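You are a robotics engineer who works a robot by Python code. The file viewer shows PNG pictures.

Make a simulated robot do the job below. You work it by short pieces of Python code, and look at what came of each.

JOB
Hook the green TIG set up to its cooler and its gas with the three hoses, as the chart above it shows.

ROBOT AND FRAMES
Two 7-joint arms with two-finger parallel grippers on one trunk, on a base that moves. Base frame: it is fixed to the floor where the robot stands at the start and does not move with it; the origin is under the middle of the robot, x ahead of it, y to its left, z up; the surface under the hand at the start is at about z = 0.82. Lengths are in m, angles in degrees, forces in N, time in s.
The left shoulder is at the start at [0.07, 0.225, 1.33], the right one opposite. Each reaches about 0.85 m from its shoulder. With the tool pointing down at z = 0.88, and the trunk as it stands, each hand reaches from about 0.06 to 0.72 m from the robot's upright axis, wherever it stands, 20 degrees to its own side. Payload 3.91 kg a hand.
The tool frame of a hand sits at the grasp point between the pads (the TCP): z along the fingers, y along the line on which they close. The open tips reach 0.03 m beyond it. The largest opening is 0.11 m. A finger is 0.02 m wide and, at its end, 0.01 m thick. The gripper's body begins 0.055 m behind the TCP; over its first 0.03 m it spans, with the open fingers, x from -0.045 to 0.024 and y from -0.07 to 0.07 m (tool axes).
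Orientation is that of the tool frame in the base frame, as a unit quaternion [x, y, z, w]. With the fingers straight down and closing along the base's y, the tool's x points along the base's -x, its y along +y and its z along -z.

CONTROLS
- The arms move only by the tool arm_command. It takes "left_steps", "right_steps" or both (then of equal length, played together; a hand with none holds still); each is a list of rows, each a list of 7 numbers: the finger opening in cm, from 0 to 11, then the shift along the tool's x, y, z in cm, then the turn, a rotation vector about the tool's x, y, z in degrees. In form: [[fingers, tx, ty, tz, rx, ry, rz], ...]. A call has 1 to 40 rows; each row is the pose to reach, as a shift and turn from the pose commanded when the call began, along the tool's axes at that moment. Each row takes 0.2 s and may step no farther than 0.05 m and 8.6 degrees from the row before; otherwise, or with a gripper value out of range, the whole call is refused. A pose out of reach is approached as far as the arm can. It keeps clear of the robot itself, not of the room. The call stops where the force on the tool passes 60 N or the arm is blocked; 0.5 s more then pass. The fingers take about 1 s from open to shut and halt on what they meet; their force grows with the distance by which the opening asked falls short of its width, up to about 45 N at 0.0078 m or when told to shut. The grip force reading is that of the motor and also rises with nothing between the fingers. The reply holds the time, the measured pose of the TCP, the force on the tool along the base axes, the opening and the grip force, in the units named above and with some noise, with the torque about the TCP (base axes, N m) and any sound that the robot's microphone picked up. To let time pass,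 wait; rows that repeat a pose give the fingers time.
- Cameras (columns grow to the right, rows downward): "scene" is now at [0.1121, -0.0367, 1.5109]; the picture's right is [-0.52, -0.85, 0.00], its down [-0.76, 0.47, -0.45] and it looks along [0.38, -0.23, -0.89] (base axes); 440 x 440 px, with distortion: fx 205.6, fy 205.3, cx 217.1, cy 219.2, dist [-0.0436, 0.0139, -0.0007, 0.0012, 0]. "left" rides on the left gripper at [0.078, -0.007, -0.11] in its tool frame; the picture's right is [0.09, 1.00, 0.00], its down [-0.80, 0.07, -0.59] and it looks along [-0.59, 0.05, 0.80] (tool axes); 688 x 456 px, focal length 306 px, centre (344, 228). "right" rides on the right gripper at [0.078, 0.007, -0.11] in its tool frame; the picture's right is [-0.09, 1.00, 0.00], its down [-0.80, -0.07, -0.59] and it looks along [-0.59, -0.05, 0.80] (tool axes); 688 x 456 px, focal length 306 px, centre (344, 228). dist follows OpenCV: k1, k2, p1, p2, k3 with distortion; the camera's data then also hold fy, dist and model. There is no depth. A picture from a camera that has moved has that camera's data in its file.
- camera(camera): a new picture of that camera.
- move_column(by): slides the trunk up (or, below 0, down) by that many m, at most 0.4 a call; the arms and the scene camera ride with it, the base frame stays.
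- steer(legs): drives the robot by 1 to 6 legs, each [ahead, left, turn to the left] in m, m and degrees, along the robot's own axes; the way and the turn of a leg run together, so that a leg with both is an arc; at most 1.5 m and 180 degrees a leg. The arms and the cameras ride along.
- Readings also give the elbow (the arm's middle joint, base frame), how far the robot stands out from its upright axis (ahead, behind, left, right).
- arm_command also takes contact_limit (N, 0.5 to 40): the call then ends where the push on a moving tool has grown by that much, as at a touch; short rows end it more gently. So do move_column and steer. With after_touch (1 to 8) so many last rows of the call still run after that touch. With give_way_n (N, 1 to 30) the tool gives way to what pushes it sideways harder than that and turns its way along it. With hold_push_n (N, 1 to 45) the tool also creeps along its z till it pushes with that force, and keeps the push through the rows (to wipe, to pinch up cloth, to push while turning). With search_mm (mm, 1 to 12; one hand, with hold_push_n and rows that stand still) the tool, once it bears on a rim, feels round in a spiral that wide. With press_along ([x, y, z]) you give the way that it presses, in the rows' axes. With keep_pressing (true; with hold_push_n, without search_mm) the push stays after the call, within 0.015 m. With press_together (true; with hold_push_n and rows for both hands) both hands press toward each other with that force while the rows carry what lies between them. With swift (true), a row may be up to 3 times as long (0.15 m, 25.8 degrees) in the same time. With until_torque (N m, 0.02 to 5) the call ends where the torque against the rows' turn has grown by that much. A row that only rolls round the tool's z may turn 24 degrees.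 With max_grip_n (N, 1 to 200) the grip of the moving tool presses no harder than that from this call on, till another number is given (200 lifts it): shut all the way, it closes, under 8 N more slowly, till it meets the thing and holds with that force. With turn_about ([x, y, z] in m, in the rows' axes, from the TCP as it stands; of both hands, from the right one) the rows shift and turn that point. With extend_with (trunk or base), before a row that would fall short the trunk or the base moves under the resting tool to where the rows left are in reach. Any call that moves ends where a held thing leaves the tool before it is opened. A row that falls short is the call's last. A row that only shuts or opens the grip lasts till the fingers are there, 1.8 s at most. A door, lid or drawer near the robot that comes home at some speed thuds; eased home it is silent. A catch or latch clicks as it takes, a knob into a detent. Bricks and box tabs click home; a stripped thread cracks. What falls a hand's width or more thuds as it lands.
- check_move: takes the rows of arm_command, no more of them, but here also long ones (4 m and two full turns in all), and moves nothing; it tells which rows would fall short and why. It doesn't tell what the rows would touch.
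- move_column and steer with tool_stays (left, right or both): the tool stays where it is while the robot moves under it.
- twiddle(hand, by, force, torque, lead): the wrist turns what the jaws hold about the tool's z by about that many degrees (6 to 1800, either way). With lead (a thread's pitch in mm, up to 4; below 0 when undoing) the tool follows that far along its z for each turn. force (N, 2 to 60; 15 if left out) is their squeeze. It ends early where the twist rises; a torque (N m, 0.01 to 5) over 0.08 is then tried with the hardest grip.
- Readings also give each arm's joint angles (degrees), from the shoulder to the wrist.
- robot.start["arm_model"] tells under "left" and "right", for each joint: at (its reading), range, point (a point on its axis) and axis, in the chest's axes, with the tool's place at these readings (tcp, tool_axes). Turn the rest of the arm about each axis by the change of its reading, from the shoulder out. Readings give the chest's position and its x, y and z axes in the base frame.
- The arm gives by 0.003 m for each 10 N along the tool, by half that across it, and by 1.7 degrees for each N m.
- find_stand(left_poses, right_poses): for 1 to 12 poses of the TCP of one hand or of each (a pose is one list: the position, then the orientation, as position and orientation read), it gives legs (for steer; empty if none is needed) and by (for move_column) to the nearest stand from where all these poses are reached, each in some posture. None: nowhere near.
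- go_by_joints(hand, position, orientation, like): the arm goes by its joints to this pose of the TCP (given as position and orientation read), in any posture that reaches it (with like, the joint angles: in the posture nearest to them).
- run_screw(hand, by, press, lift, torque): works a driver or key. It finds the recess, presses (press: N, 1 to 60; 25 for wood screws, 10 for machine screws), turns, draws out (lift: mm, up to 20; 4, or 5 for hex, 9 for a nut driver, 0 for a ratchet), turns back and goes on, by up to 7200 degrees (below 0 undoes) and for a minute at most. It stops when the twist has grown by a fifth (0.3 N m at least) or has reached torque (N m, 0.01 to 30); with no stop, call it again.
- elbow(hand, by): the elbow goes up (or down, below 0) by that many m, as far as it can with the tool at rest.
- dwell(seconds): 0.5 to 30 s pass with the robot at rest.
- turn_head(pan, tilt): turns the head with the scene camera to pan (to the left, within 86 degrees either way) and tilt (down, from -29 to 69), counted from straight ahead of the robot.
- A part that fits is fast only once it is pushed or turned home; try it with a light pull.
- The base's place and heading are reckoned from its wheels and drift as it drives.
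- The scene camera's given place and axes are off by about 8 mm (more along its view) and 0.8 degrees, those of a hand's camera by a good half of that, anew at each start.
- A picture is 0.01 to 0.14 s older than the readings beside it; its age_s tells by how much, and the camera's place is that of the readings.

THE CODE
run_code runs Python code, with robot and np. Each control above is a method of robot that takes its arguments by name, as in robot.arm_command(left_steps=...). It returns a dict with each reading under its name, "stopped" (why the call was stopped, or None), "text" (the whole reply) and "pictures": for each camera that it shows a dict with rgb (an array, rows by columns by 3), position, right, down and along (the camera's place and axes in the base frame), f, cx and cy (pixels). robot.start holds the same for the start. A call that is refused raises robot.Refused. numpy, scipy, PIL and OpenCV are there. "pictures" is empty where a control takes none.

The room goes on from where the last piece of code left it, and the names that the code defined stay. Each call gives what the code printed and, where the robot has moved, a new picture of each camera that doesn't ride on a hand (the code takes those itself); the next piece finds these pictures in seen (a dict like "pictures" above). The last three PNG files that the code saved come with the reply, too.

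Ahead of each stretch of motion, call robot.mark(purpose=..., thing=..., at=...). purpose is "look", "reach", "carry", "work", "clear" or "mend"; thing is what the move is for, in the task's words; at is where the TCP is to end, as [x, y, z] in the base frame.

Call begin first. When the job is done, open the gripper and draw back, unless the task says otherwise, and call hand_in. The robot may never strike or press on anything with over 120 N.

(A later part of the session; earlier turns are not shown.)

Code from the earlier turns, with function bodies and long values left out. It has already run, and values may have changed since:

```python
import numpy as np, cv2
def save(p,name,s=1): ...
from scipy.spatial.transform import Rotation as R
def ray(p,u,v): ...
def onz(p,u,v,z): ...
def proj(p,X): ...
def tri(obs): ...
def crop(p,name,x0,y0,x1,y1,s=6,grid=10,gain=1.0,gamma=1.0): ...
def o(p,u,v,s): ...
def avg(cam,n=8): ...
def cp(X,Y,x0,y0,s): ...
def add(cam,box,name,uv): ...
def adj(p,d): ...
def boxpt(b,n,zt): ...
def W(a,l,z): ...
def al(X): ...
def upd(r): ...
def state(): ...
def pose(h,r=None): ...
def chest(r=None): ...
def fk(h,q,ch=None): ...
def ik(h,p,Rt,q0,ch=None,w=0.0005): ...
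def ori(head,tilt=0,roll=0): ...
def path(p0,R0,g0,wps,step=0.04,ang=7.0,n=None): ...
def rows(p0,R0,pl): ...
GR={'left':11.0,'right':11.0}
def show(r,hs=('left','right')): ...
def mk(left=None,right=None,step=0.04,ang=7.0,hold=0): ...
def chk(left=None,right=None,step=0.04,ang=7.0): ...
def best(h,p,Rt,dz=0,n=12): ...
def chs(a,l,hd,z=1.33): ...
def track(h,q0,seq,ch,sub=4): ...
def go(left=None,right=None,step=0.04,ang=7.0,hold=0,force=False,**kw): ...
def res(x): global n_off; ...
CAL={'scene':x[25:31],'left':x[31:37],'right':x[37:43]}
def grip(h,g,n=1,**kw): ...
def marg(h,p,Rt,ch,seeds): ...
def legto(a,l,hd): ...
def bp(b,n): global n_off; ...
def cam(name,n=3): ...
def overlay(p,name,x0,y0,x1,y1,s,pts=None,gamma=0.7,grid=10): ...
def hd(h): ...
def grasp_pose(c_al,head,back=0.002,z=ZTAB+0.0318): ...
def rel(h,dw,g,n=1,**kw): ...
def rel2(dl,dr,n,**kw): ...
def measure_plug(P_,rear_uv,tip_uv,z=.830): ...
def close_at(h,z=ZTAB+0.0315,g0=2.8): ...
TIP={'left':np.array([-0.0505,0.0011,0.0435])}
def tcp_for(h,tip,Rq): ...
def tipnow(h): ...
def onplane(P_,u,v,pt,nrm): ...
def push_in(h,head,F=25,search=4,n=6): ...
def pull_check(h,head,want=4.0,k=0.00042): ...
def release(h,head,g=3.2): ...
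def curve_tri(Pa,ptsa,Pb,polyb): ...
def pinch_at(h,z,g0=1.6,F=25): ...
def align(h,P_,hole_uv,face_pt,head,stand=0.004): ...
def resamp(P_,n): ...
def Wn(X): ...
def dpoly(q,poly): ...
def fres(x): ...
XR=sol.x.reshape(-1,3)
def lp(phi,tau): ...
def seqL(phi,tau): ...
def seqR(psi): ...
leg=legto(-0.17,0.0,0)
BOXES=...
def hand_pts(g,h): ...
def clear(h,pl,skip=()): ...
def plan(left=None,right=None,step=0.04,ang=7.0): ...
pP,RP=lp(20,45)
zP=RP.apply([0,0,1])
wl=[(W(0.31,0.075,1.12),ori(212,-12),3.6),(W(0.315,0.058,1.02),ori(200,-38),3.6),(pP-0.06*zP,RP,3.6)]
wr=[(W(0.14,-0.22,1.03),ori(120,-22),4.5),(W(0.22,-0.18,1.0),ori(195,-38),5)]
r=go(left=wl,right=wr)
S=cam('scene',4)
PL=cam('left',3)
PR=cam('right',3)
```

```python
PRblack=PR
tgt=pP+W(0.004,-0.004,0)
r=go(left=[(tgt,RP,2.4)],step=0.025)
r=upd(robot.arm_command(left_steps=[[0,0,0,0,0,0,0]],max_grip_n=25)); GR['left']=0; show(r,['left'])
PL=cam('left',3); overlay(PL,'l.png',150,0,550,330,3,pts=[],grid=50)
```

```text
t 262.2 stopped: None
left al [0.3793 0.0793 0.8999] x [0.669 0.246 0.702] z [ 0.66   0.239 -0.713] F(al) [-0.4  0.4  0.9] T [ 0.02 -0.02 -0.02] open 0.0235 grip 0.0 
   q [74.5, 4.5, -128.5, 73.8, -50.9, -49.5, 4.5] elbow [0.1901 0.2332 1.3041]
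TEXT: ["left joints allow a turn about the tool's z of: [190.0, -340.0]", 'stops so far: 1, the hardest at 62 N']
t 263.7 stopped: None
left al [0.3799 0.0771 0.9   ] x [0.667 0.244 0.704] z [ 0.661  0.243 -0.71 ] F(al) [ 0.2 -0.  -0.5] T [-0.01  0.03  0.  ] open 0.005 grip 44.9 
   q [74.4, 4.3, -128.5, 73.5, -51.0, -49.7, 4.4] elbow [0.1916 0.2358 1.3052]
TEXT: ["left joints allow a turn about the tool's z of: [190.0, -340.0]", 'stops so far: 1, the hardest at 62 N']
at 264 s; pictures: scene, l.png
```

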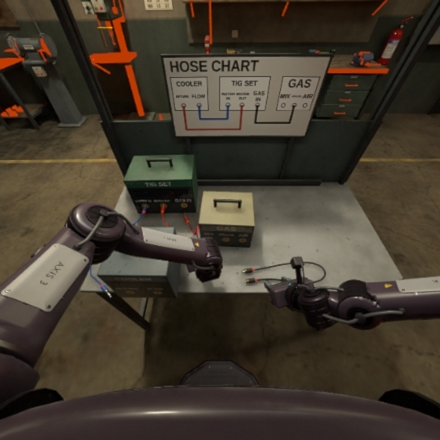

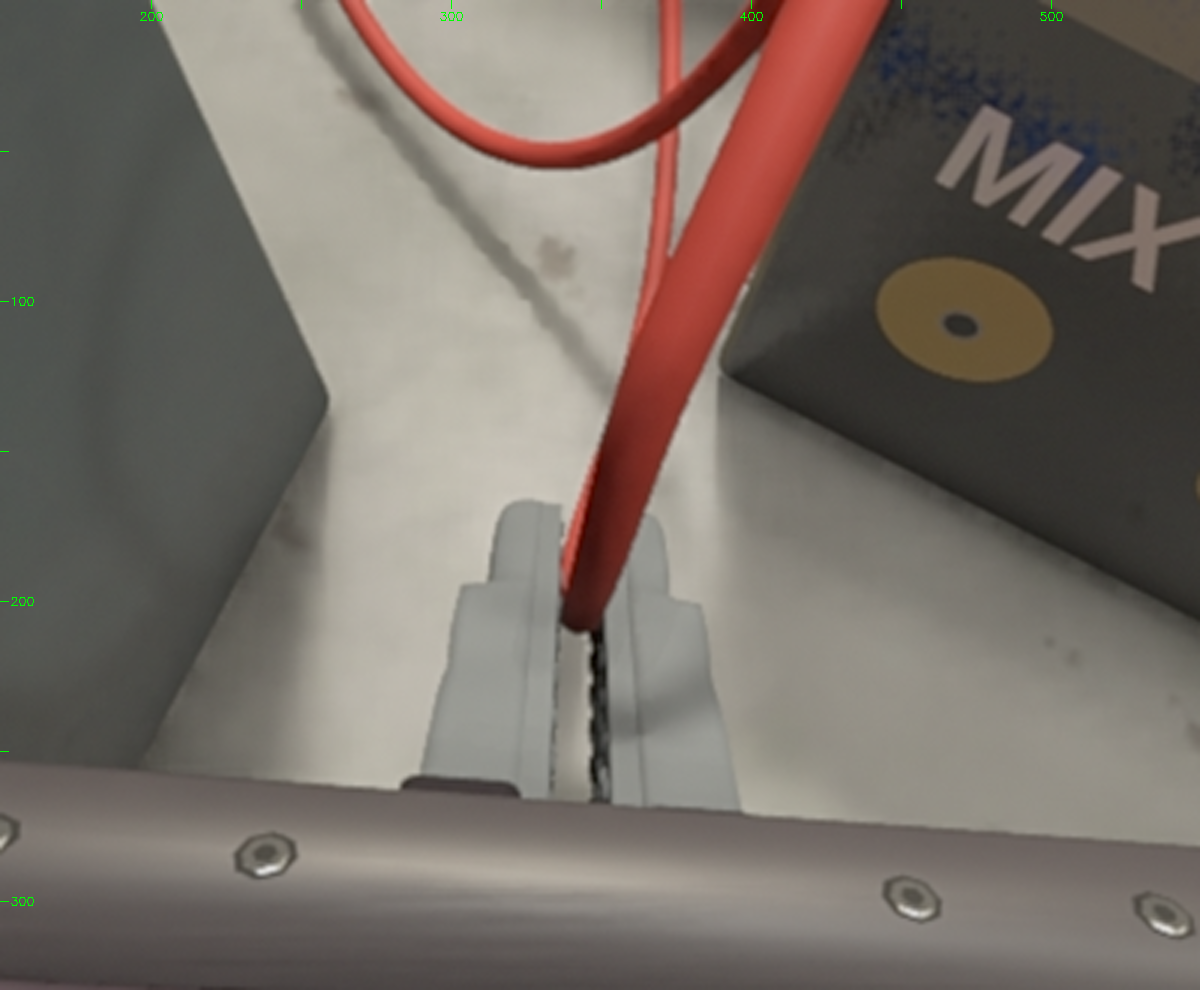

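```python
robot.mark(purpose='carry',thing='red hose',at=[float(v) for v in W(0.39,0.07,1.215)])
wl=[(W(0.33,0.05,0.95),ori(200,-40),0),(W(0.325,0.045,1.06),ori(205,-20),0),(W(0.39,0.07,1.215),ori(215,10),0)]
plan(left=wl,step=0.02,ang=5)
r=go(left=wl,step=0.02,ang=5)
S=cam('scene',4); PL=cam('left',3); PR=cam('right',3)
overlay(S,'s.png',100,100,340,340,4,pts=[],grid=20)
overlay(PL,'l.png',0,0,688,456,2,pts=[],grid=50)
overlay(PR,'r.png',0,0,688,456,2,pts=[],grid=50)
```

```text
20 rows; every row is in reach
left {'cooler': (0.03, 0, 22), 'table': (0.053, 0, 0)}
t 268.9 stopped: None
left al [0.3888 0.0717 1.2132] x [ 0.807  0.565 -0.173] z [-0.141 -0.1   -0.985] F(al) [ 0.2  0.8 -0.3] T [-0.02  0.    0.01] open 0.0053 grip 27.9 
   q [117.1, 10.9, -123.0, 71.1, -71.8, 43.5, 3.1] elbow [0.1738 0.2692 1.5224]
TEXT: ["left joints allow a turn about the tool's z of: [190.0, -170.0]", 'stops so far: 1, the hardest at 62 N']
at 270 s; pictures: scene, s.png, l.png, r.png
```

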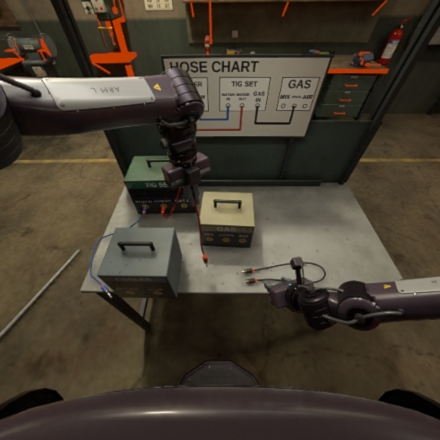

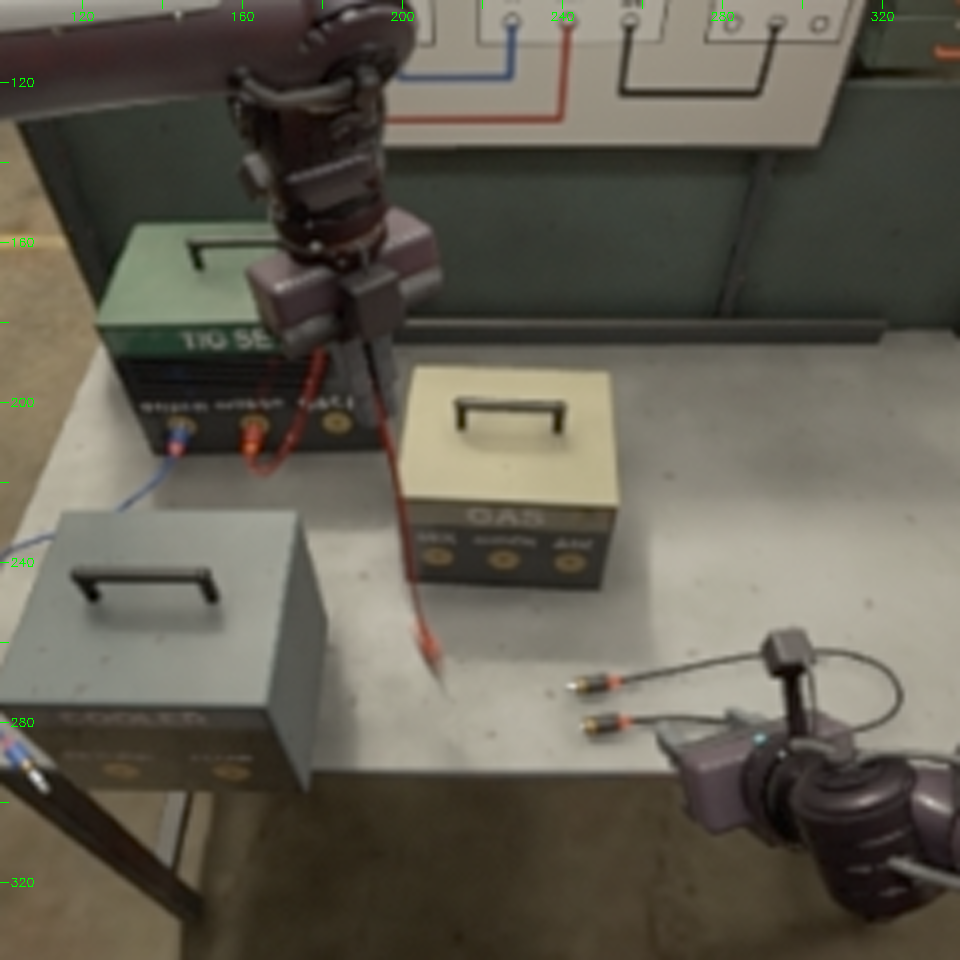

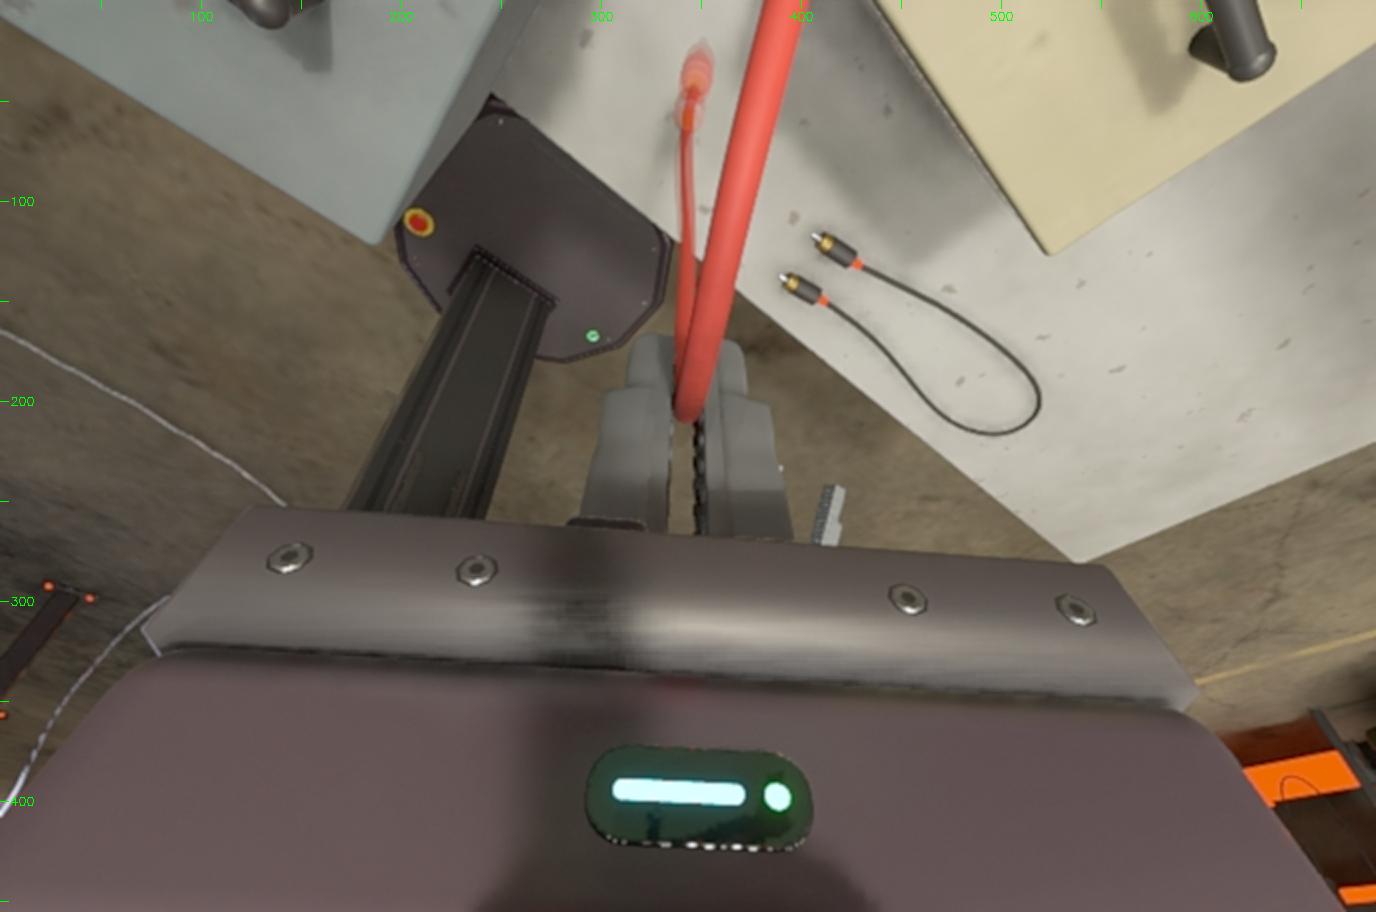

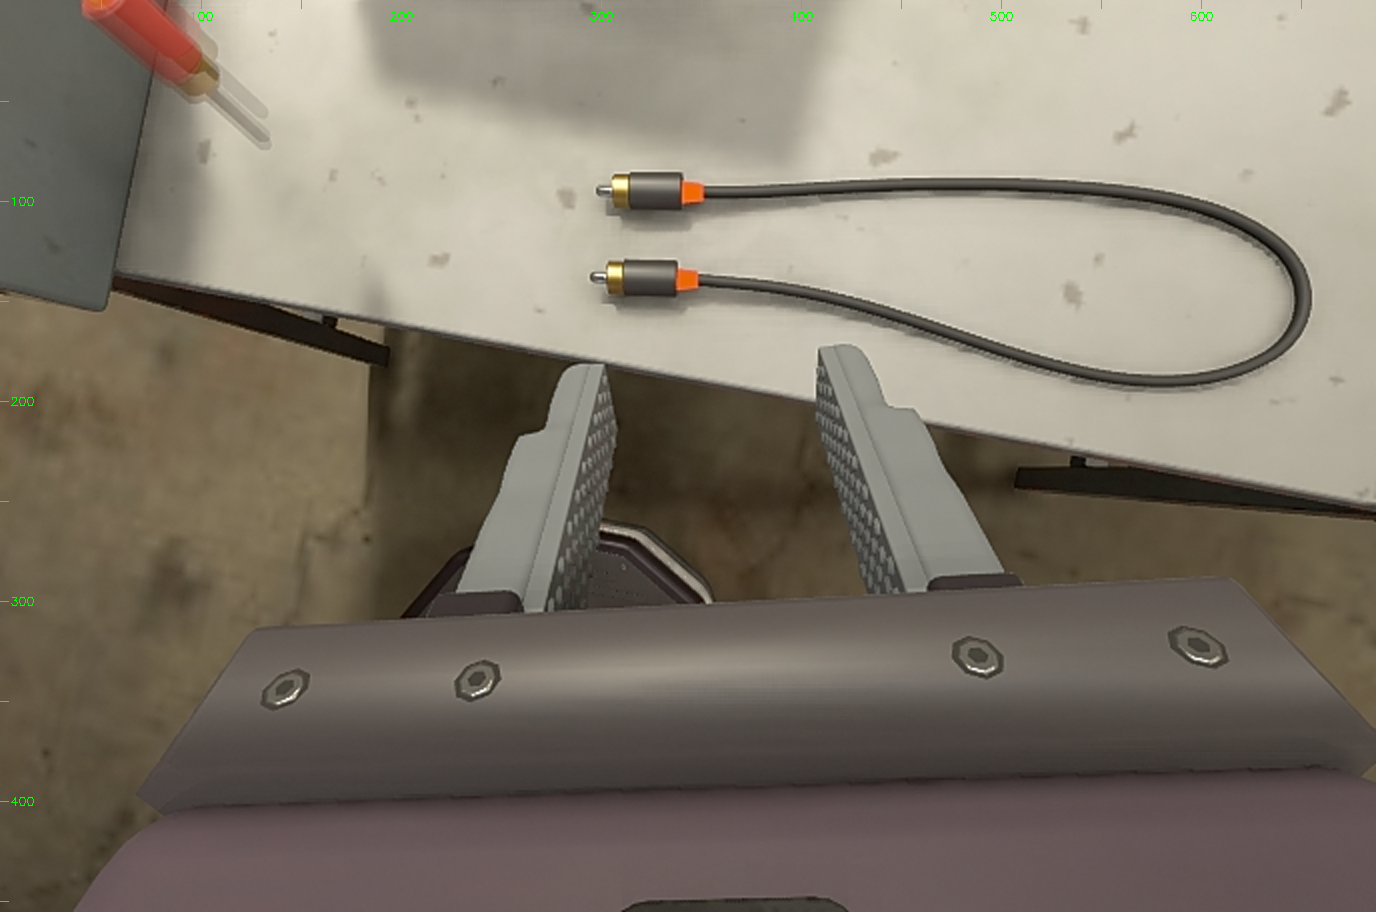

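```python
X,e=tri([(S,*cp(428,648,100,100,4)),(PR,75,17),(PL,346,42)]); print(al(X),e)
Xt,e=tri([(S,*cp(445,688,100,100,4)),(PR,133,66)]); print(al(Xt),e)
robot.mark(purpose='reach',thing='red hose plug',at=[float(v) for v in X])
psi=55
RT=ori(180+psi,-68)
pre=X-0.075*RT.apply([0,0,1])
plan(right=[(pre,RT,5)])
```

```text
[0.3587 0.0581 0.9   ] [0.0156, 0.0201, 0.0187]
[0.3171 0.027  0.8931] [0.003, 0.003]
10 rows; every row is in reach
right {}
at 270 s; pictures: scene
```

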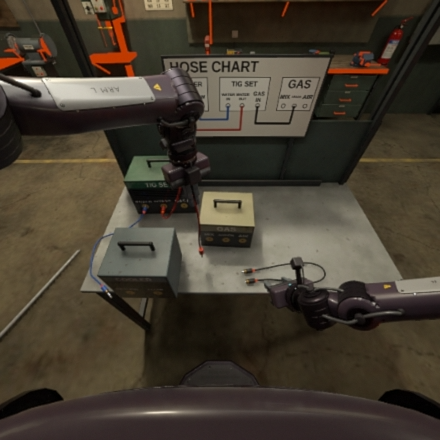

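```python
pre=W(0.36,0.05,0.945)-0.09*RT.apply([0,0,1])
r=go(right=[(pre,RT,5)])
def redblob(p,box):
    im=np.asarray(p['rgb']).astype(int); x0,y0,x1,y1=box; s_=im[y0:y1,x0:x1]
    m=(s_[...,0]>200)&(s_[...,1]>60)&(s_[...,1]<150)&(s_[...,2]<50)
    ys,xs=np.nonzero(m); return (round(xs.mean()+x0,1),round(ys.mean()+y0,1),len(xs)) if len(xs) else None
for i in range(14):
    rr=robot.camera(camera='right'); p=rr['pictures']['right']; print(rr.get('clock'),redblob(p,(200,0,480,300)))
overlay(adj(p,CAL['right']),'r.png',0,0,688,456,2,pts=[],grid=50)
```

```text
t 277.0 stopped: None
right al [ 0.3119 -0.0177  0.9786] x [0.213 0.309 0.927] z [ 0.53   0.76  -0.375] F(al) [-0.2  0.   0.9] T [ 0.    0.   -0.02] open 0.0495 grip 0.3 
   q [62.9, 42.0, -123.0, 97.6, 28.0, -5.1, -116.0] elbow [ 0.11   -0.4156  1.2794]
TEXT: ["right joints allow a turn about the tool's z of: [360.0, -70.0]", 'stops so far: 1, the hardest at 62 N']
None (np.float64(357.7), np.float64(120.4), 282)
None (np.float64(360.5), np.float64(116.4), 291)
None (np.float64(364.0), np.float64(112.8), 273)
None (np.float64(365.9), np.float64(110.5), 264)
None (np.float64(366.3), np.float64(110.3), 224)
None (np.float64(361.8), np.float64(115.4), 250)
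None (np.float64(357.6), np.float64(120.5), 257)
None (np.float64(357.8), np.float64(119.8), 269)
None (np.float64(358.0), np.float64(119.4), 265)
None (np.float64(358.1), np.float64(119.2), 268)
None (np.float64(356.8), np.float64(120.9), 285)
None (np.float64(365.9), np.float64(103.2), 156)
None (np.float64(357.8), np.float64(119.8), 269)
None (np.float64(358.2), np.float64(119.3), 247)
at 278 s; pictures: scene, r.png
```

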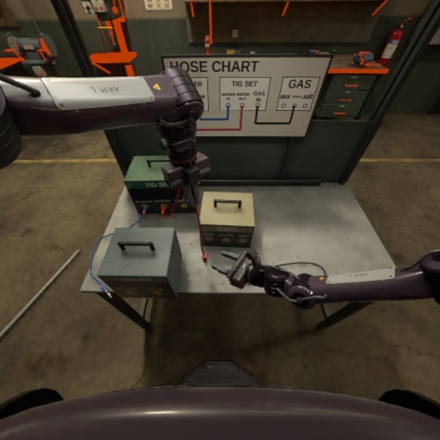

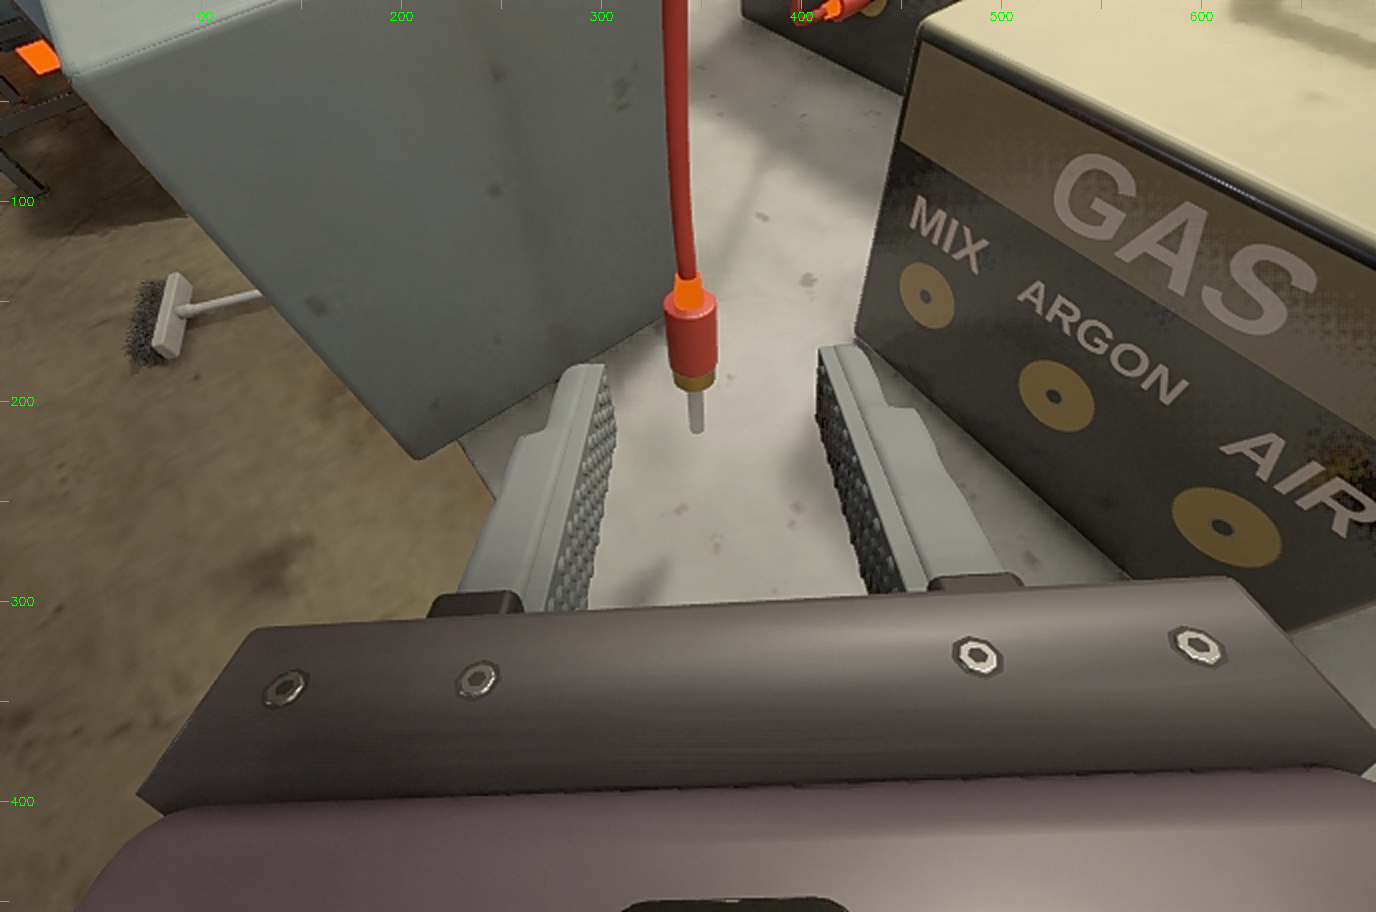

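```python
r=upd(robot.dwell(seconds=1.5))
S=cam('scene',5); PL=cam('left',3); PR=cam('right',3)
overlay(S,'s.png',180,230,240,290,14,pts=[],grid=10)
overlay(PL,'l.png',300,0,400,100,8,pts=[],grid=10)
overlay(PR,'r.png',300,120,400,230,8,pts=[],grid=10)
```

```text
at 280 s; pictures: scene, s.png, l.png, r.png
```

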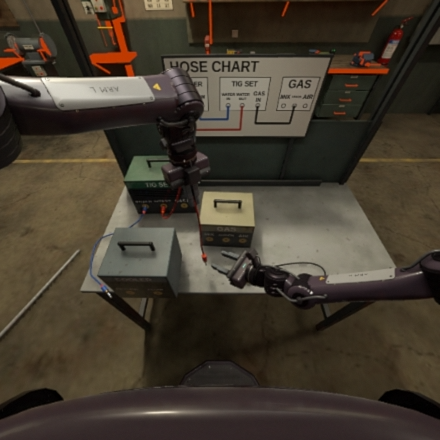

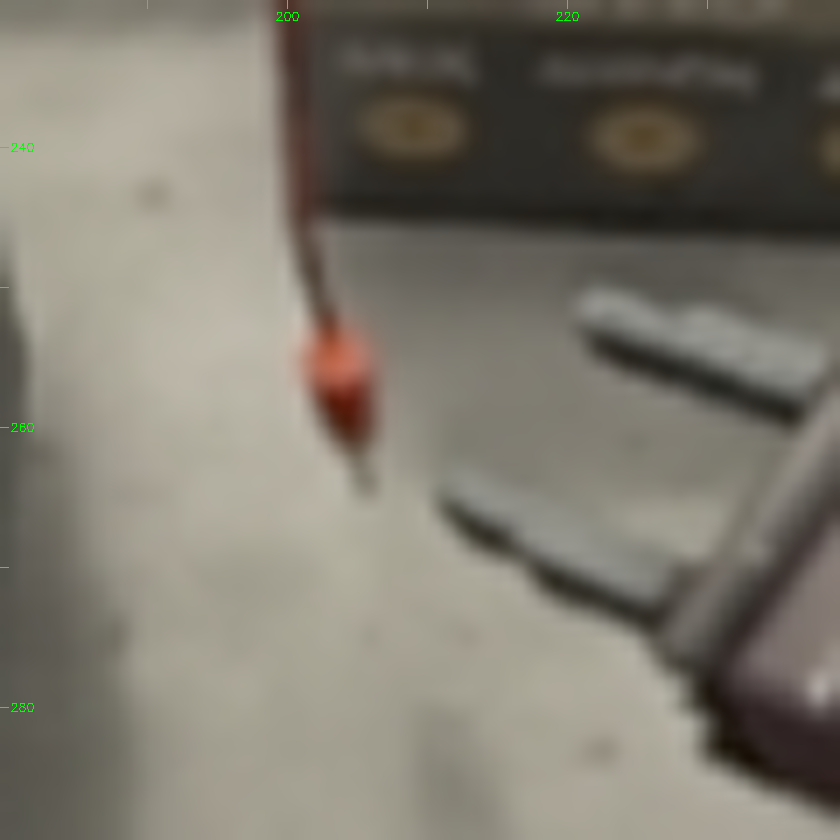

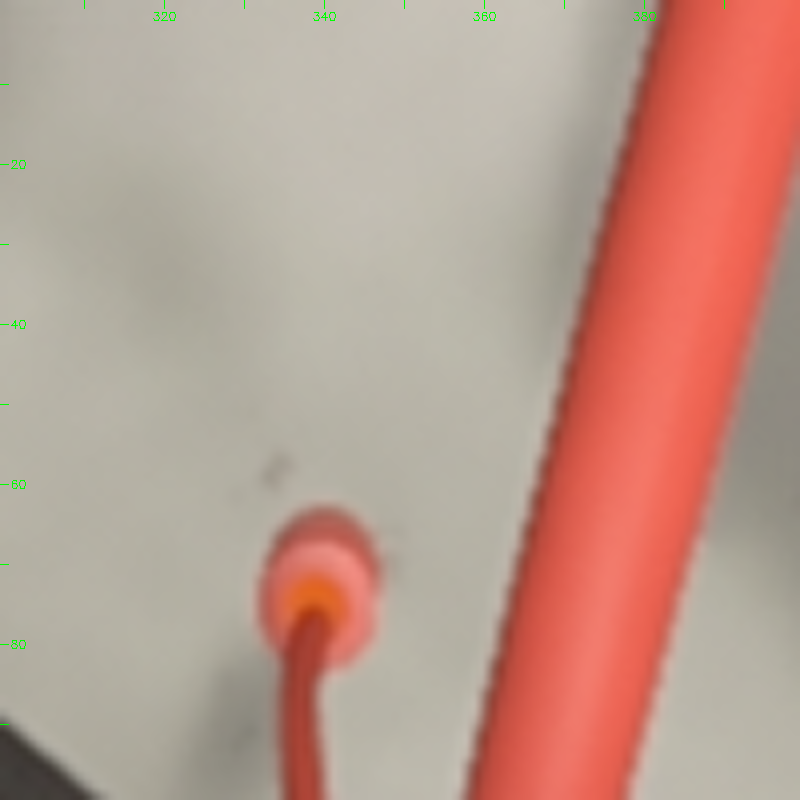

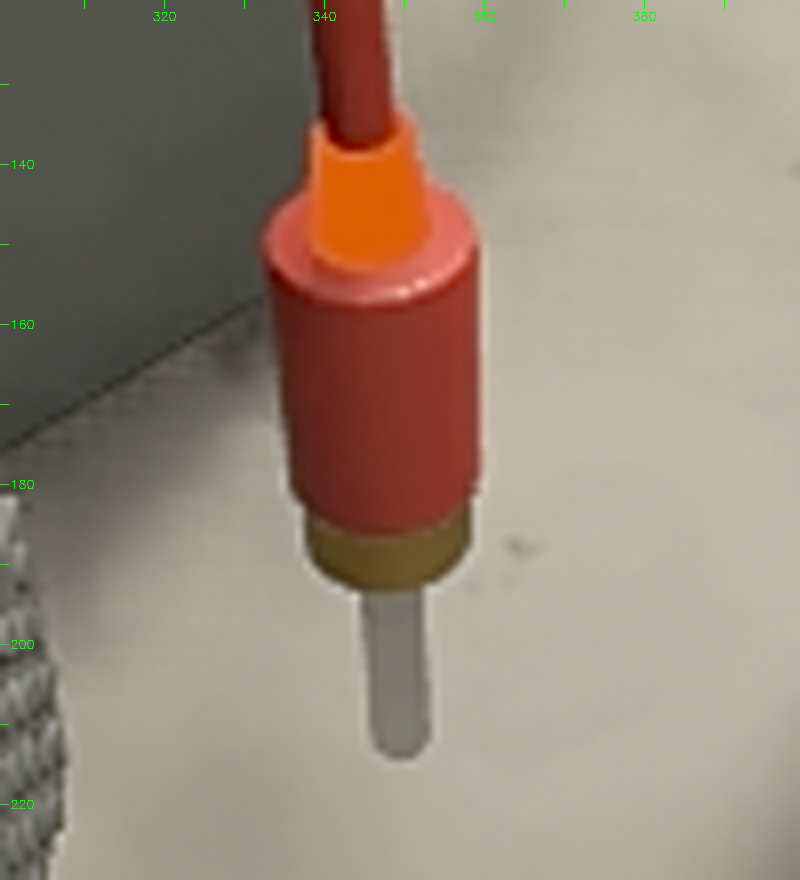

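```python
rear,e=tri([(PR,*cp(371,241,300,120,8)),(PL,*cp(317,604,300,0,8))]); print('rear RL',al(rear),e)
print('rear RS',[al(x) if i==0 else x for i,x in enumerate(tri([(PR,*cp(371,241,300,120,8)),(S,*cp(337,362,180,230,14))]))])
fr,e=tri([(PR,*cp(387,487,300,120,8)),(PL,*cp(323,562,300,0,8))]); print('front',al(fr),e,np.linalg.norm(fr-rear))
ax=(fr-rear)/np.linalg.norm(fr-rear); print('axis',al(ax))
print('tip RS',[al(x) if i==0 else x for i,x in enumerate(tri([(PR,*cp(400,745,300,120,8)),(S,*cp(368,490,180,230,14))]))])
o_,d=ray(PR,*cp(400,745,300,120,8)); ts=np.linspace(.1,.4,3000); Xs=o_+ts[:,None]*d; dd=np.linalg.norm(np.cross(Xs-rear,ax),axis=1); tipx=Xs[dd.argmin()]; print('tip on axis',al(tipx),dd.min(),np.linalg.norm(tipx-rear))
print('dia',(481-263)/8/306*((rear-PR['position'])@PR['along']))
```

```text
rear RL [0.3552 0.0536 0.9416] [0.0008, 0.0008]
rear RS [array([0.3541, 0.053 , 0.9431]), [0.0002, 0.0002]]
front [0.3524 0.0512 0.9145] [0.0009, 0.0009] 0.027340639958450937
axis [-0.1038 -0.0906 -0.9905]
tip RS [array([0.3475, 0.0473, 0.8827]), [0.001, 0.001]]
tip on axis [0.3476 0.0487 0.8796] 0.001315878697216884 0.06265533480255525
dia 0.018166699403378984
at 280 s; pictures: none, as the robot has not moved
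```

```python
rear=(rear+tri([(PR,*cp(371,241,300,120,8)),(S,*cp(337,362,180,230,14))])[0])/2
ax=W(-0.105,-0.085,-0.99); ax/=np.linalg.norm(ax); cen=rear+0.014*ax
f_=hd(55); f_=f_-ax*(f_@ax); f_/=np.linalg.norm(f_)   # the standard grip's "down"
t_=np.radians(22); z_=np.sin(t_)*ax+np.cos(t_)*f_; x_=-np.cos(t_)*ax+np.sin(t_)*f_
RG=R.from_matrix(np.stack([x_,np.cross(z_,x_),z_],1))
pG=cen-RG.apply([-0.001,0.001,0.021]); print(al(pG),al(z_))
wr=[(pG-0.03*z_,RG,4.2),(pG,RG,3.0)]
plan(right=wr,step=0.02)
r=go(right=wr,step=0.02)
PR=cam('right',2); overlay(PR,'r.png',260,120,460,320,5,pts=[rear,cen,rear+0.062*ax],grid=20)
```

```text
[0.3425 0.0379 0.9397] [ 0.4842  0.7238 -0.4916]
6 rows; every row is in reach
right {}
t 281.7 stopped: None
right al [0.3427 0.0384 0.9399] x [0.309 0.384 0.87 ] z [ 0.482  0.725 -0.492] F(al) [-0.7 -0.2  0.5] T [ 0.01 -0.01  0.02] open 0.0304 grip 0.1 
   q [63.0, 28.9, -120.2, 85.3, 17.0, -8.5, -106.0] elbow [ 0.1449 -0.3525  1.2673]
TEXT: ["right joints allow a turn about the tool's z of: [360.0, -80.0]", 'stops so far: 1, the hardest at 62 N']
at 282 s; pictures: scene, r.png
```

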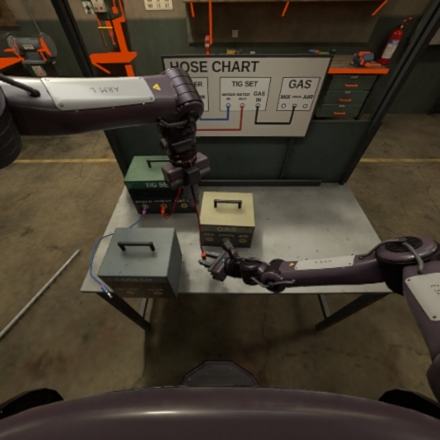

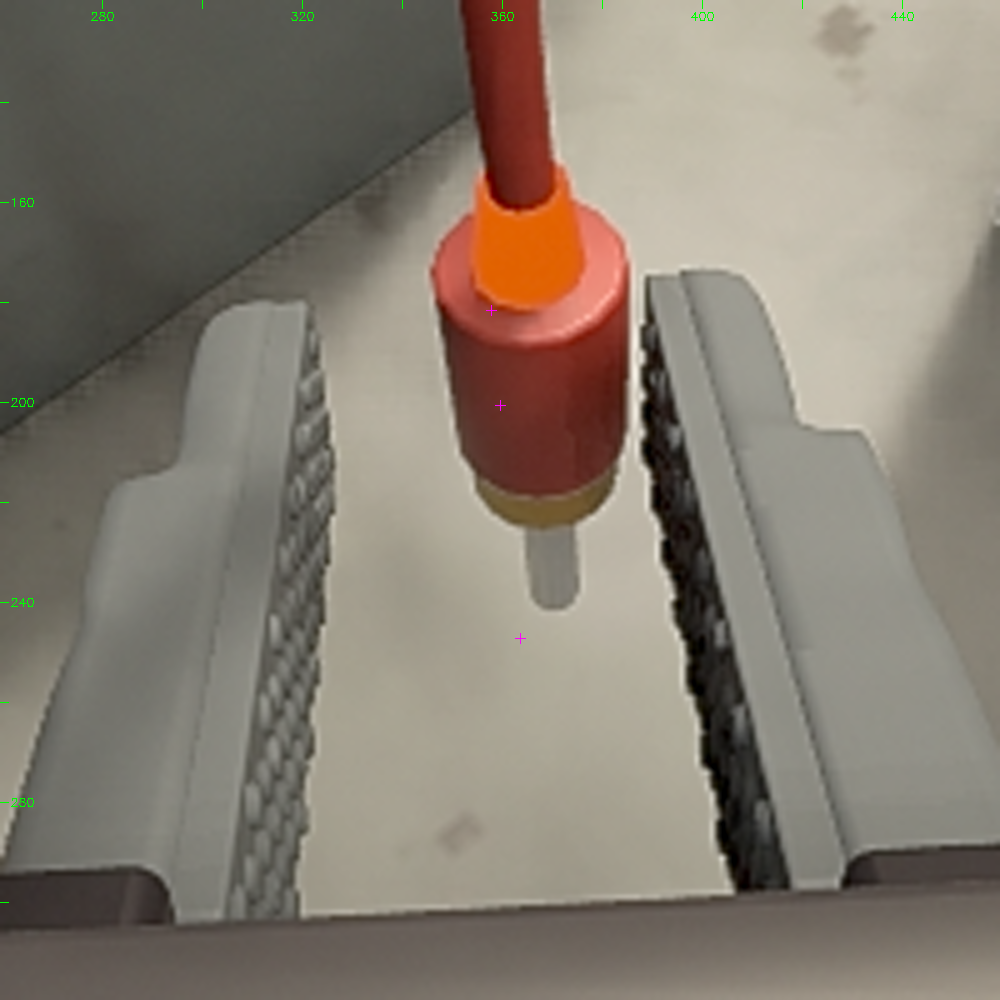

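```python
r=upd(robot.dwell(seconds=0.5))
PL=cam('left',3); PR=cam('right',3)
overlay(PL,'l.png',300,20,400,120,8,pts=[rear,cen],grid=10)
overlay(PR,'r.png',310,140,410,260,8,pts=[rear,cen,rear+0.062*ax],grid=10); show(r)
```

```text
t 282.2 stopped: None
left al [0.3915 0.0734 1.2122] x [ 0.807  0.565 -0.173] z [-0.141 -0.1   -0.985] F(al) [-0.9  1.  -0.5] T [-0.01  0.03 -0.05] open 0.0053 grip 28.1 
   q [117.2, 11.1, -122.9, 71.4, -71.8, 43.4, 3.2] elbow [0.1738 0.2692 1.5224]
right al [0.3426 0.0384 0.9398] x [0.309 0.384 0.87 ] z [ 0.482  0.725 -0.492] F(al) [-0.4  0.3  0.4] T [-0.01 -0.03 -0.02] open 0.0304 grip 0.1 
   q [63.0, 28.9, -120.2, 85.3, 17.0, -8.5, -106.0] elbow [ 0.1449 -0.3525  1.2673]
TEXT: ['stops so far: 1, the hardest at 62 N']
at 283 s; pictures: scene, l.png, r.png
```

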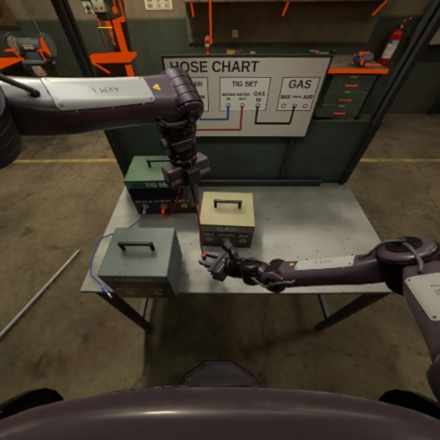

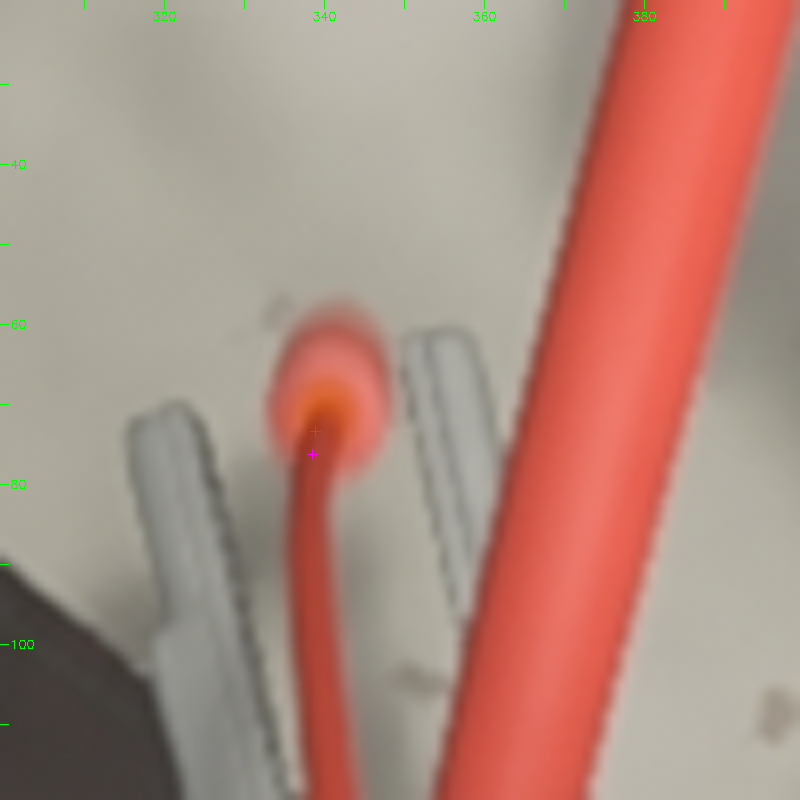

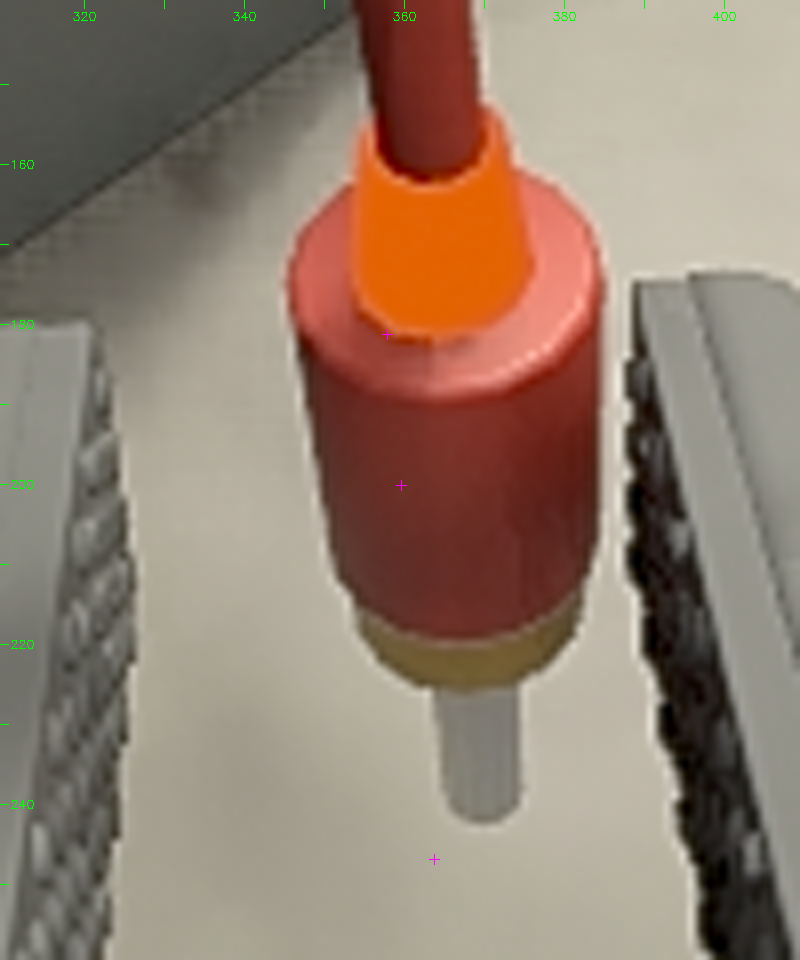

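```python
rear2,e=tri([(PR,*cp(447,280,310,140,8)),(PL,*cp(327,410,300,20,8))]); p,Rq=pose('right'); print(Rq.inv().apply(rear2-rear),e)
d=Rq.inv().apply(rear2+0.014*ax-p)-np.array([-0.001,0.001,0.021]); print(d)
d=list(np.round(d*100,2))
r=upd(robot.arm_command(right_steps=[[2.6]+d+[0,0,0],[2.6]+d+[0,0,0],[0]+d+[0,0,0]],max_grip_n=200)); GR['right']=0; show(r)
S=cam('scene',4); PL=cam('left',3); PR=cam('right',3)
overlay(PL,'l.png',300,20,400,120,8,pts=[],grid=10)
overlay(PR,'r.png',310,140,410,270,8,pts=[],grid=10)
```

```text
[0.0006 0.0035 0.0048] [0.0, 0.0]
[0.0003 0.0037 0.0044]
t 283.9 stopped: None
left al [0.3907 0.0733 1.2135] x [ 0.807  0.565 -0.173] z [-0.141 -0.1   -0.985] F(al) [-0.1  0.6  0. ] T [-0.03 -0.    0.01] open 0.0053 grip 27.6 
   q [117.2, 11.1, -122.9, 71.4, -71.8, 43.4, 3.2] elbow [0.1738 0.2692 1.5224]
right al [0.3464 0.0399 0.9381] x [0.312 0.385 0.869] z [ 0.48   0.725 -0.494] F(al) [ 0.5 -0.4  0.1] T [ 0.02  0.02 -0.01] open 0.0164 grip 44.5 
   q [62.8, 28.1, -119.8, 83.8, 16.6, -7.7, -105.5] elbow [ 0.1443 -0.3511  1.267 ]
TEXT: ["right joints allow a turn about the tool's z of: [360.0, -80.0]", 'stops so far: 1, the hardest at 62 N']
at 284 s; pictures: scene, l.png, r.png
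```

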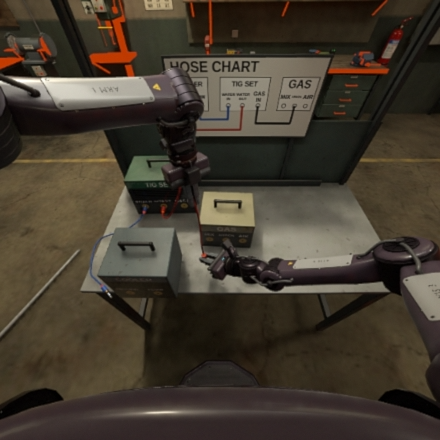

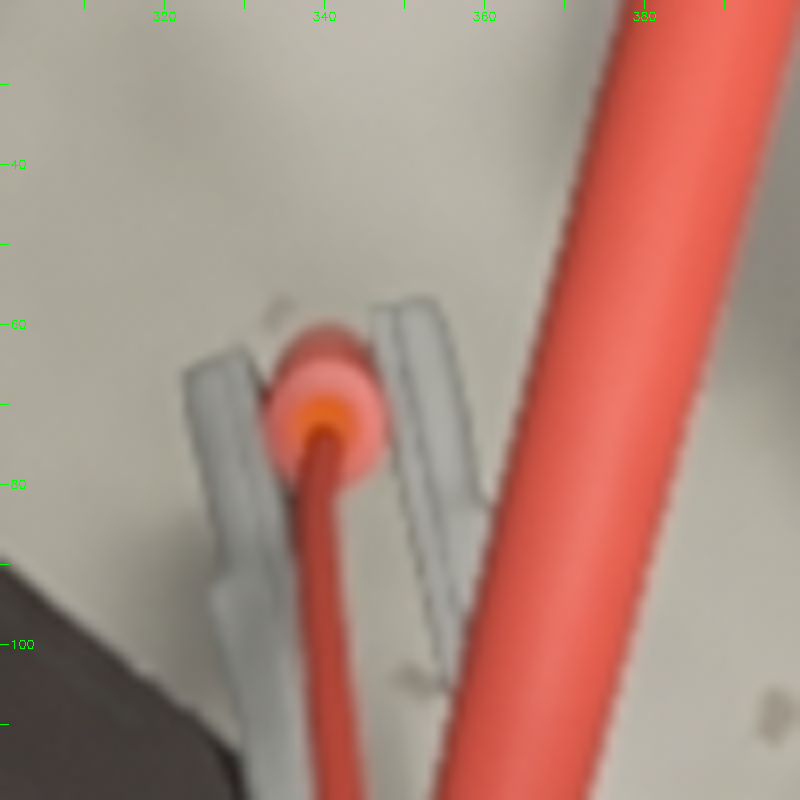

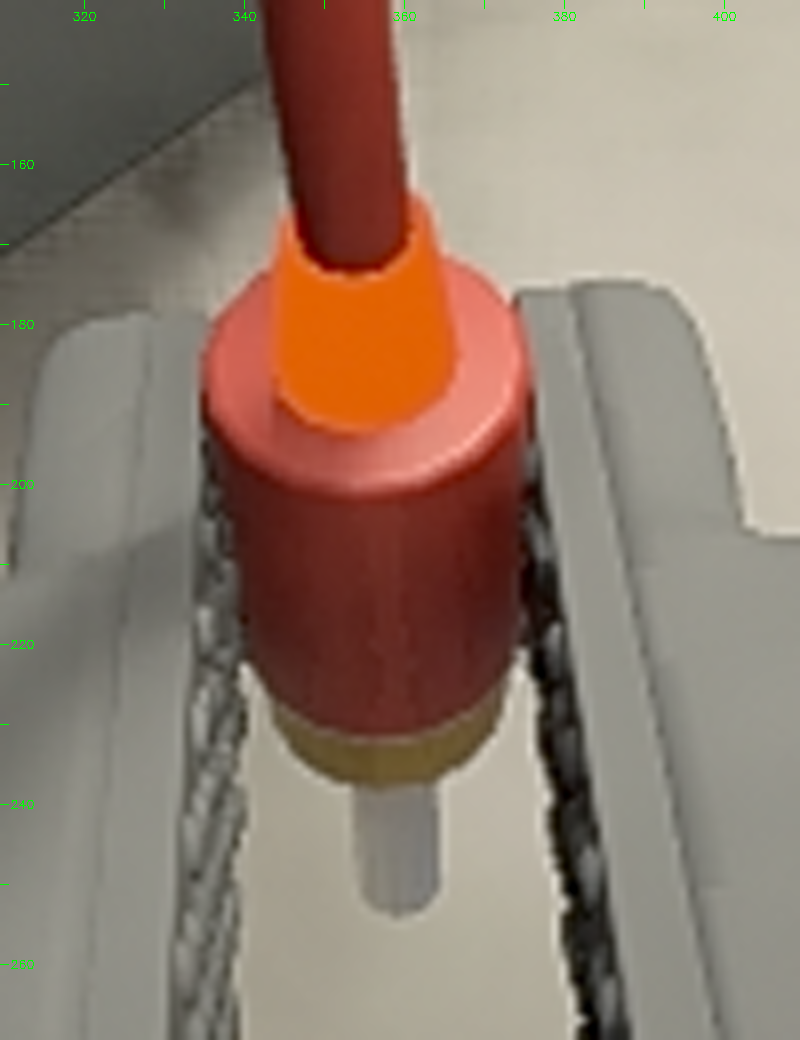

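```python
p,Rq=pose('right'); T_=lambda X:Rq.inv().apply(X-p)
rear3,e=tri([(PR,*cp(365,374,310,140,8)),(PL,*cp(325,425,300,20,8))]); print('rear',T_(rear3),e)
fr3,e=tri([(PR,*cp(382,628,310,140,8)),(PL,*cp(327,381,300,20,8))]); print('front',T_(fr3),e)
a3=T_(fr3)-T_(rear3); print('pitch from barrel',np.degrees(np.arctan2(a3[2],-a3[0])),np.linalg.norm(a3))
o_,d=ray(PR,*cp(399,893,310,140,8)); ts=np.linspace(.15,.4,3000); Xs=o_+ts[:,None]*d; i=np.abs(np.linalg.norm(Xs-rear3,axis=1)-0.0622).argmin(); tp=T_(Xs[i]); a4=tp-T_(rear3)
print('tip',tp,'pitch',np.degrees(np.arctan2(a4[2],-a4[0])))
wl=[(W(0.41,0.10,1.10),ori(205,0),0)]
wr=[(W(0.29,0.02,0.935),ori(225,-35),0)]
plan(left=wl,right=wr,step=0.03)
```

```text
rear [0.0101 0.0016 0.015 ] [0.0, 0.0]
front [-0.0141  0.0013  0.0256] [0.0002, 0.0002]
pitch from barrel 23.47779964300826 0.02640063087021283
tip [-0.0476  0.0003  0.0383] pitch 21.989812403493076
6 rows; every row is in reach
left {}
right {}
at 284 s; pictures: scene
```

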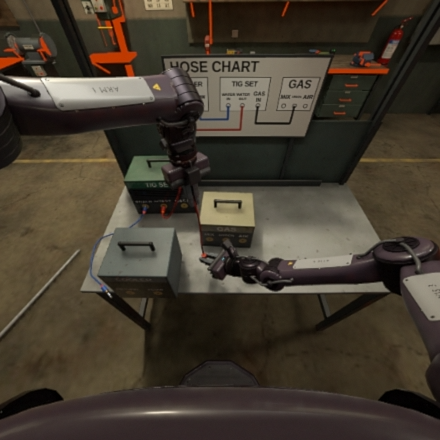

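```python
TIP['right']=np.array([-0.0476,0.0005,0.0383])
robot.mark(purpose='carry',thing='red hose plug to cooler RETURN',at=[float(v) for v in W(0.172,0.323,0.90)])
wl=[(W(0.40,0.075,1.07),ori(205,5),0)]
wr=[(W(0.23,0.0,0.94),ori(222,-32),0)]
plan(left=wl,right=wr,step=0.025)
r=go(left=wl,right=wr,step=0.025)
S=cam('scene',3); overlay(S,'s.png',100,130,320,330,4,pts=[],grid=20)
PL=cam('left',2); overlay(PL,'l.png',0,0,688,456,2,pts=[],grid=50)
```

```text
8 rows; every row is in reach
left {}
right {}
t 286.6 stopped: None
left al [0.3992 0.0745 1.0721] x [ 0.902  0.422 -0.09 ] z [-0.08  -0.042 -0.996] F(al) [ 1.  -0.1  0.2] T [ 0.   -0.04  0.02] open 0.0053 grip 28.5 
   q [102.1, 8.6, -126.2, 68.3, -61.5, 28.3, -3.2] elbow [0.1993 0.2541 1.449 ]
right al [0.2304 0.0003 0.9394] x [0.63  0.568 0.53 ] z [ 0.397  0.35  -0.848] F(al) [-0.3  0.1 -0.4] T [0.01 0.05 0.04] open 0.0164 grip 45.5 
   q [66.3, 32.8, -114.0, 109.1, -22.4, -41.8, -82.4] elbow [ 0.1425 -0.3735  1.2848]
TEXT: ["left joints allow a turn about the tool's z of: [180.0, -190.0]", "right joints allow a turn about the tool's z of: [340.0, -120.0]", 'stops so far: 1, the hardest at 62 N']
at 287 s; pictures: scene, s.png, l.png
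```

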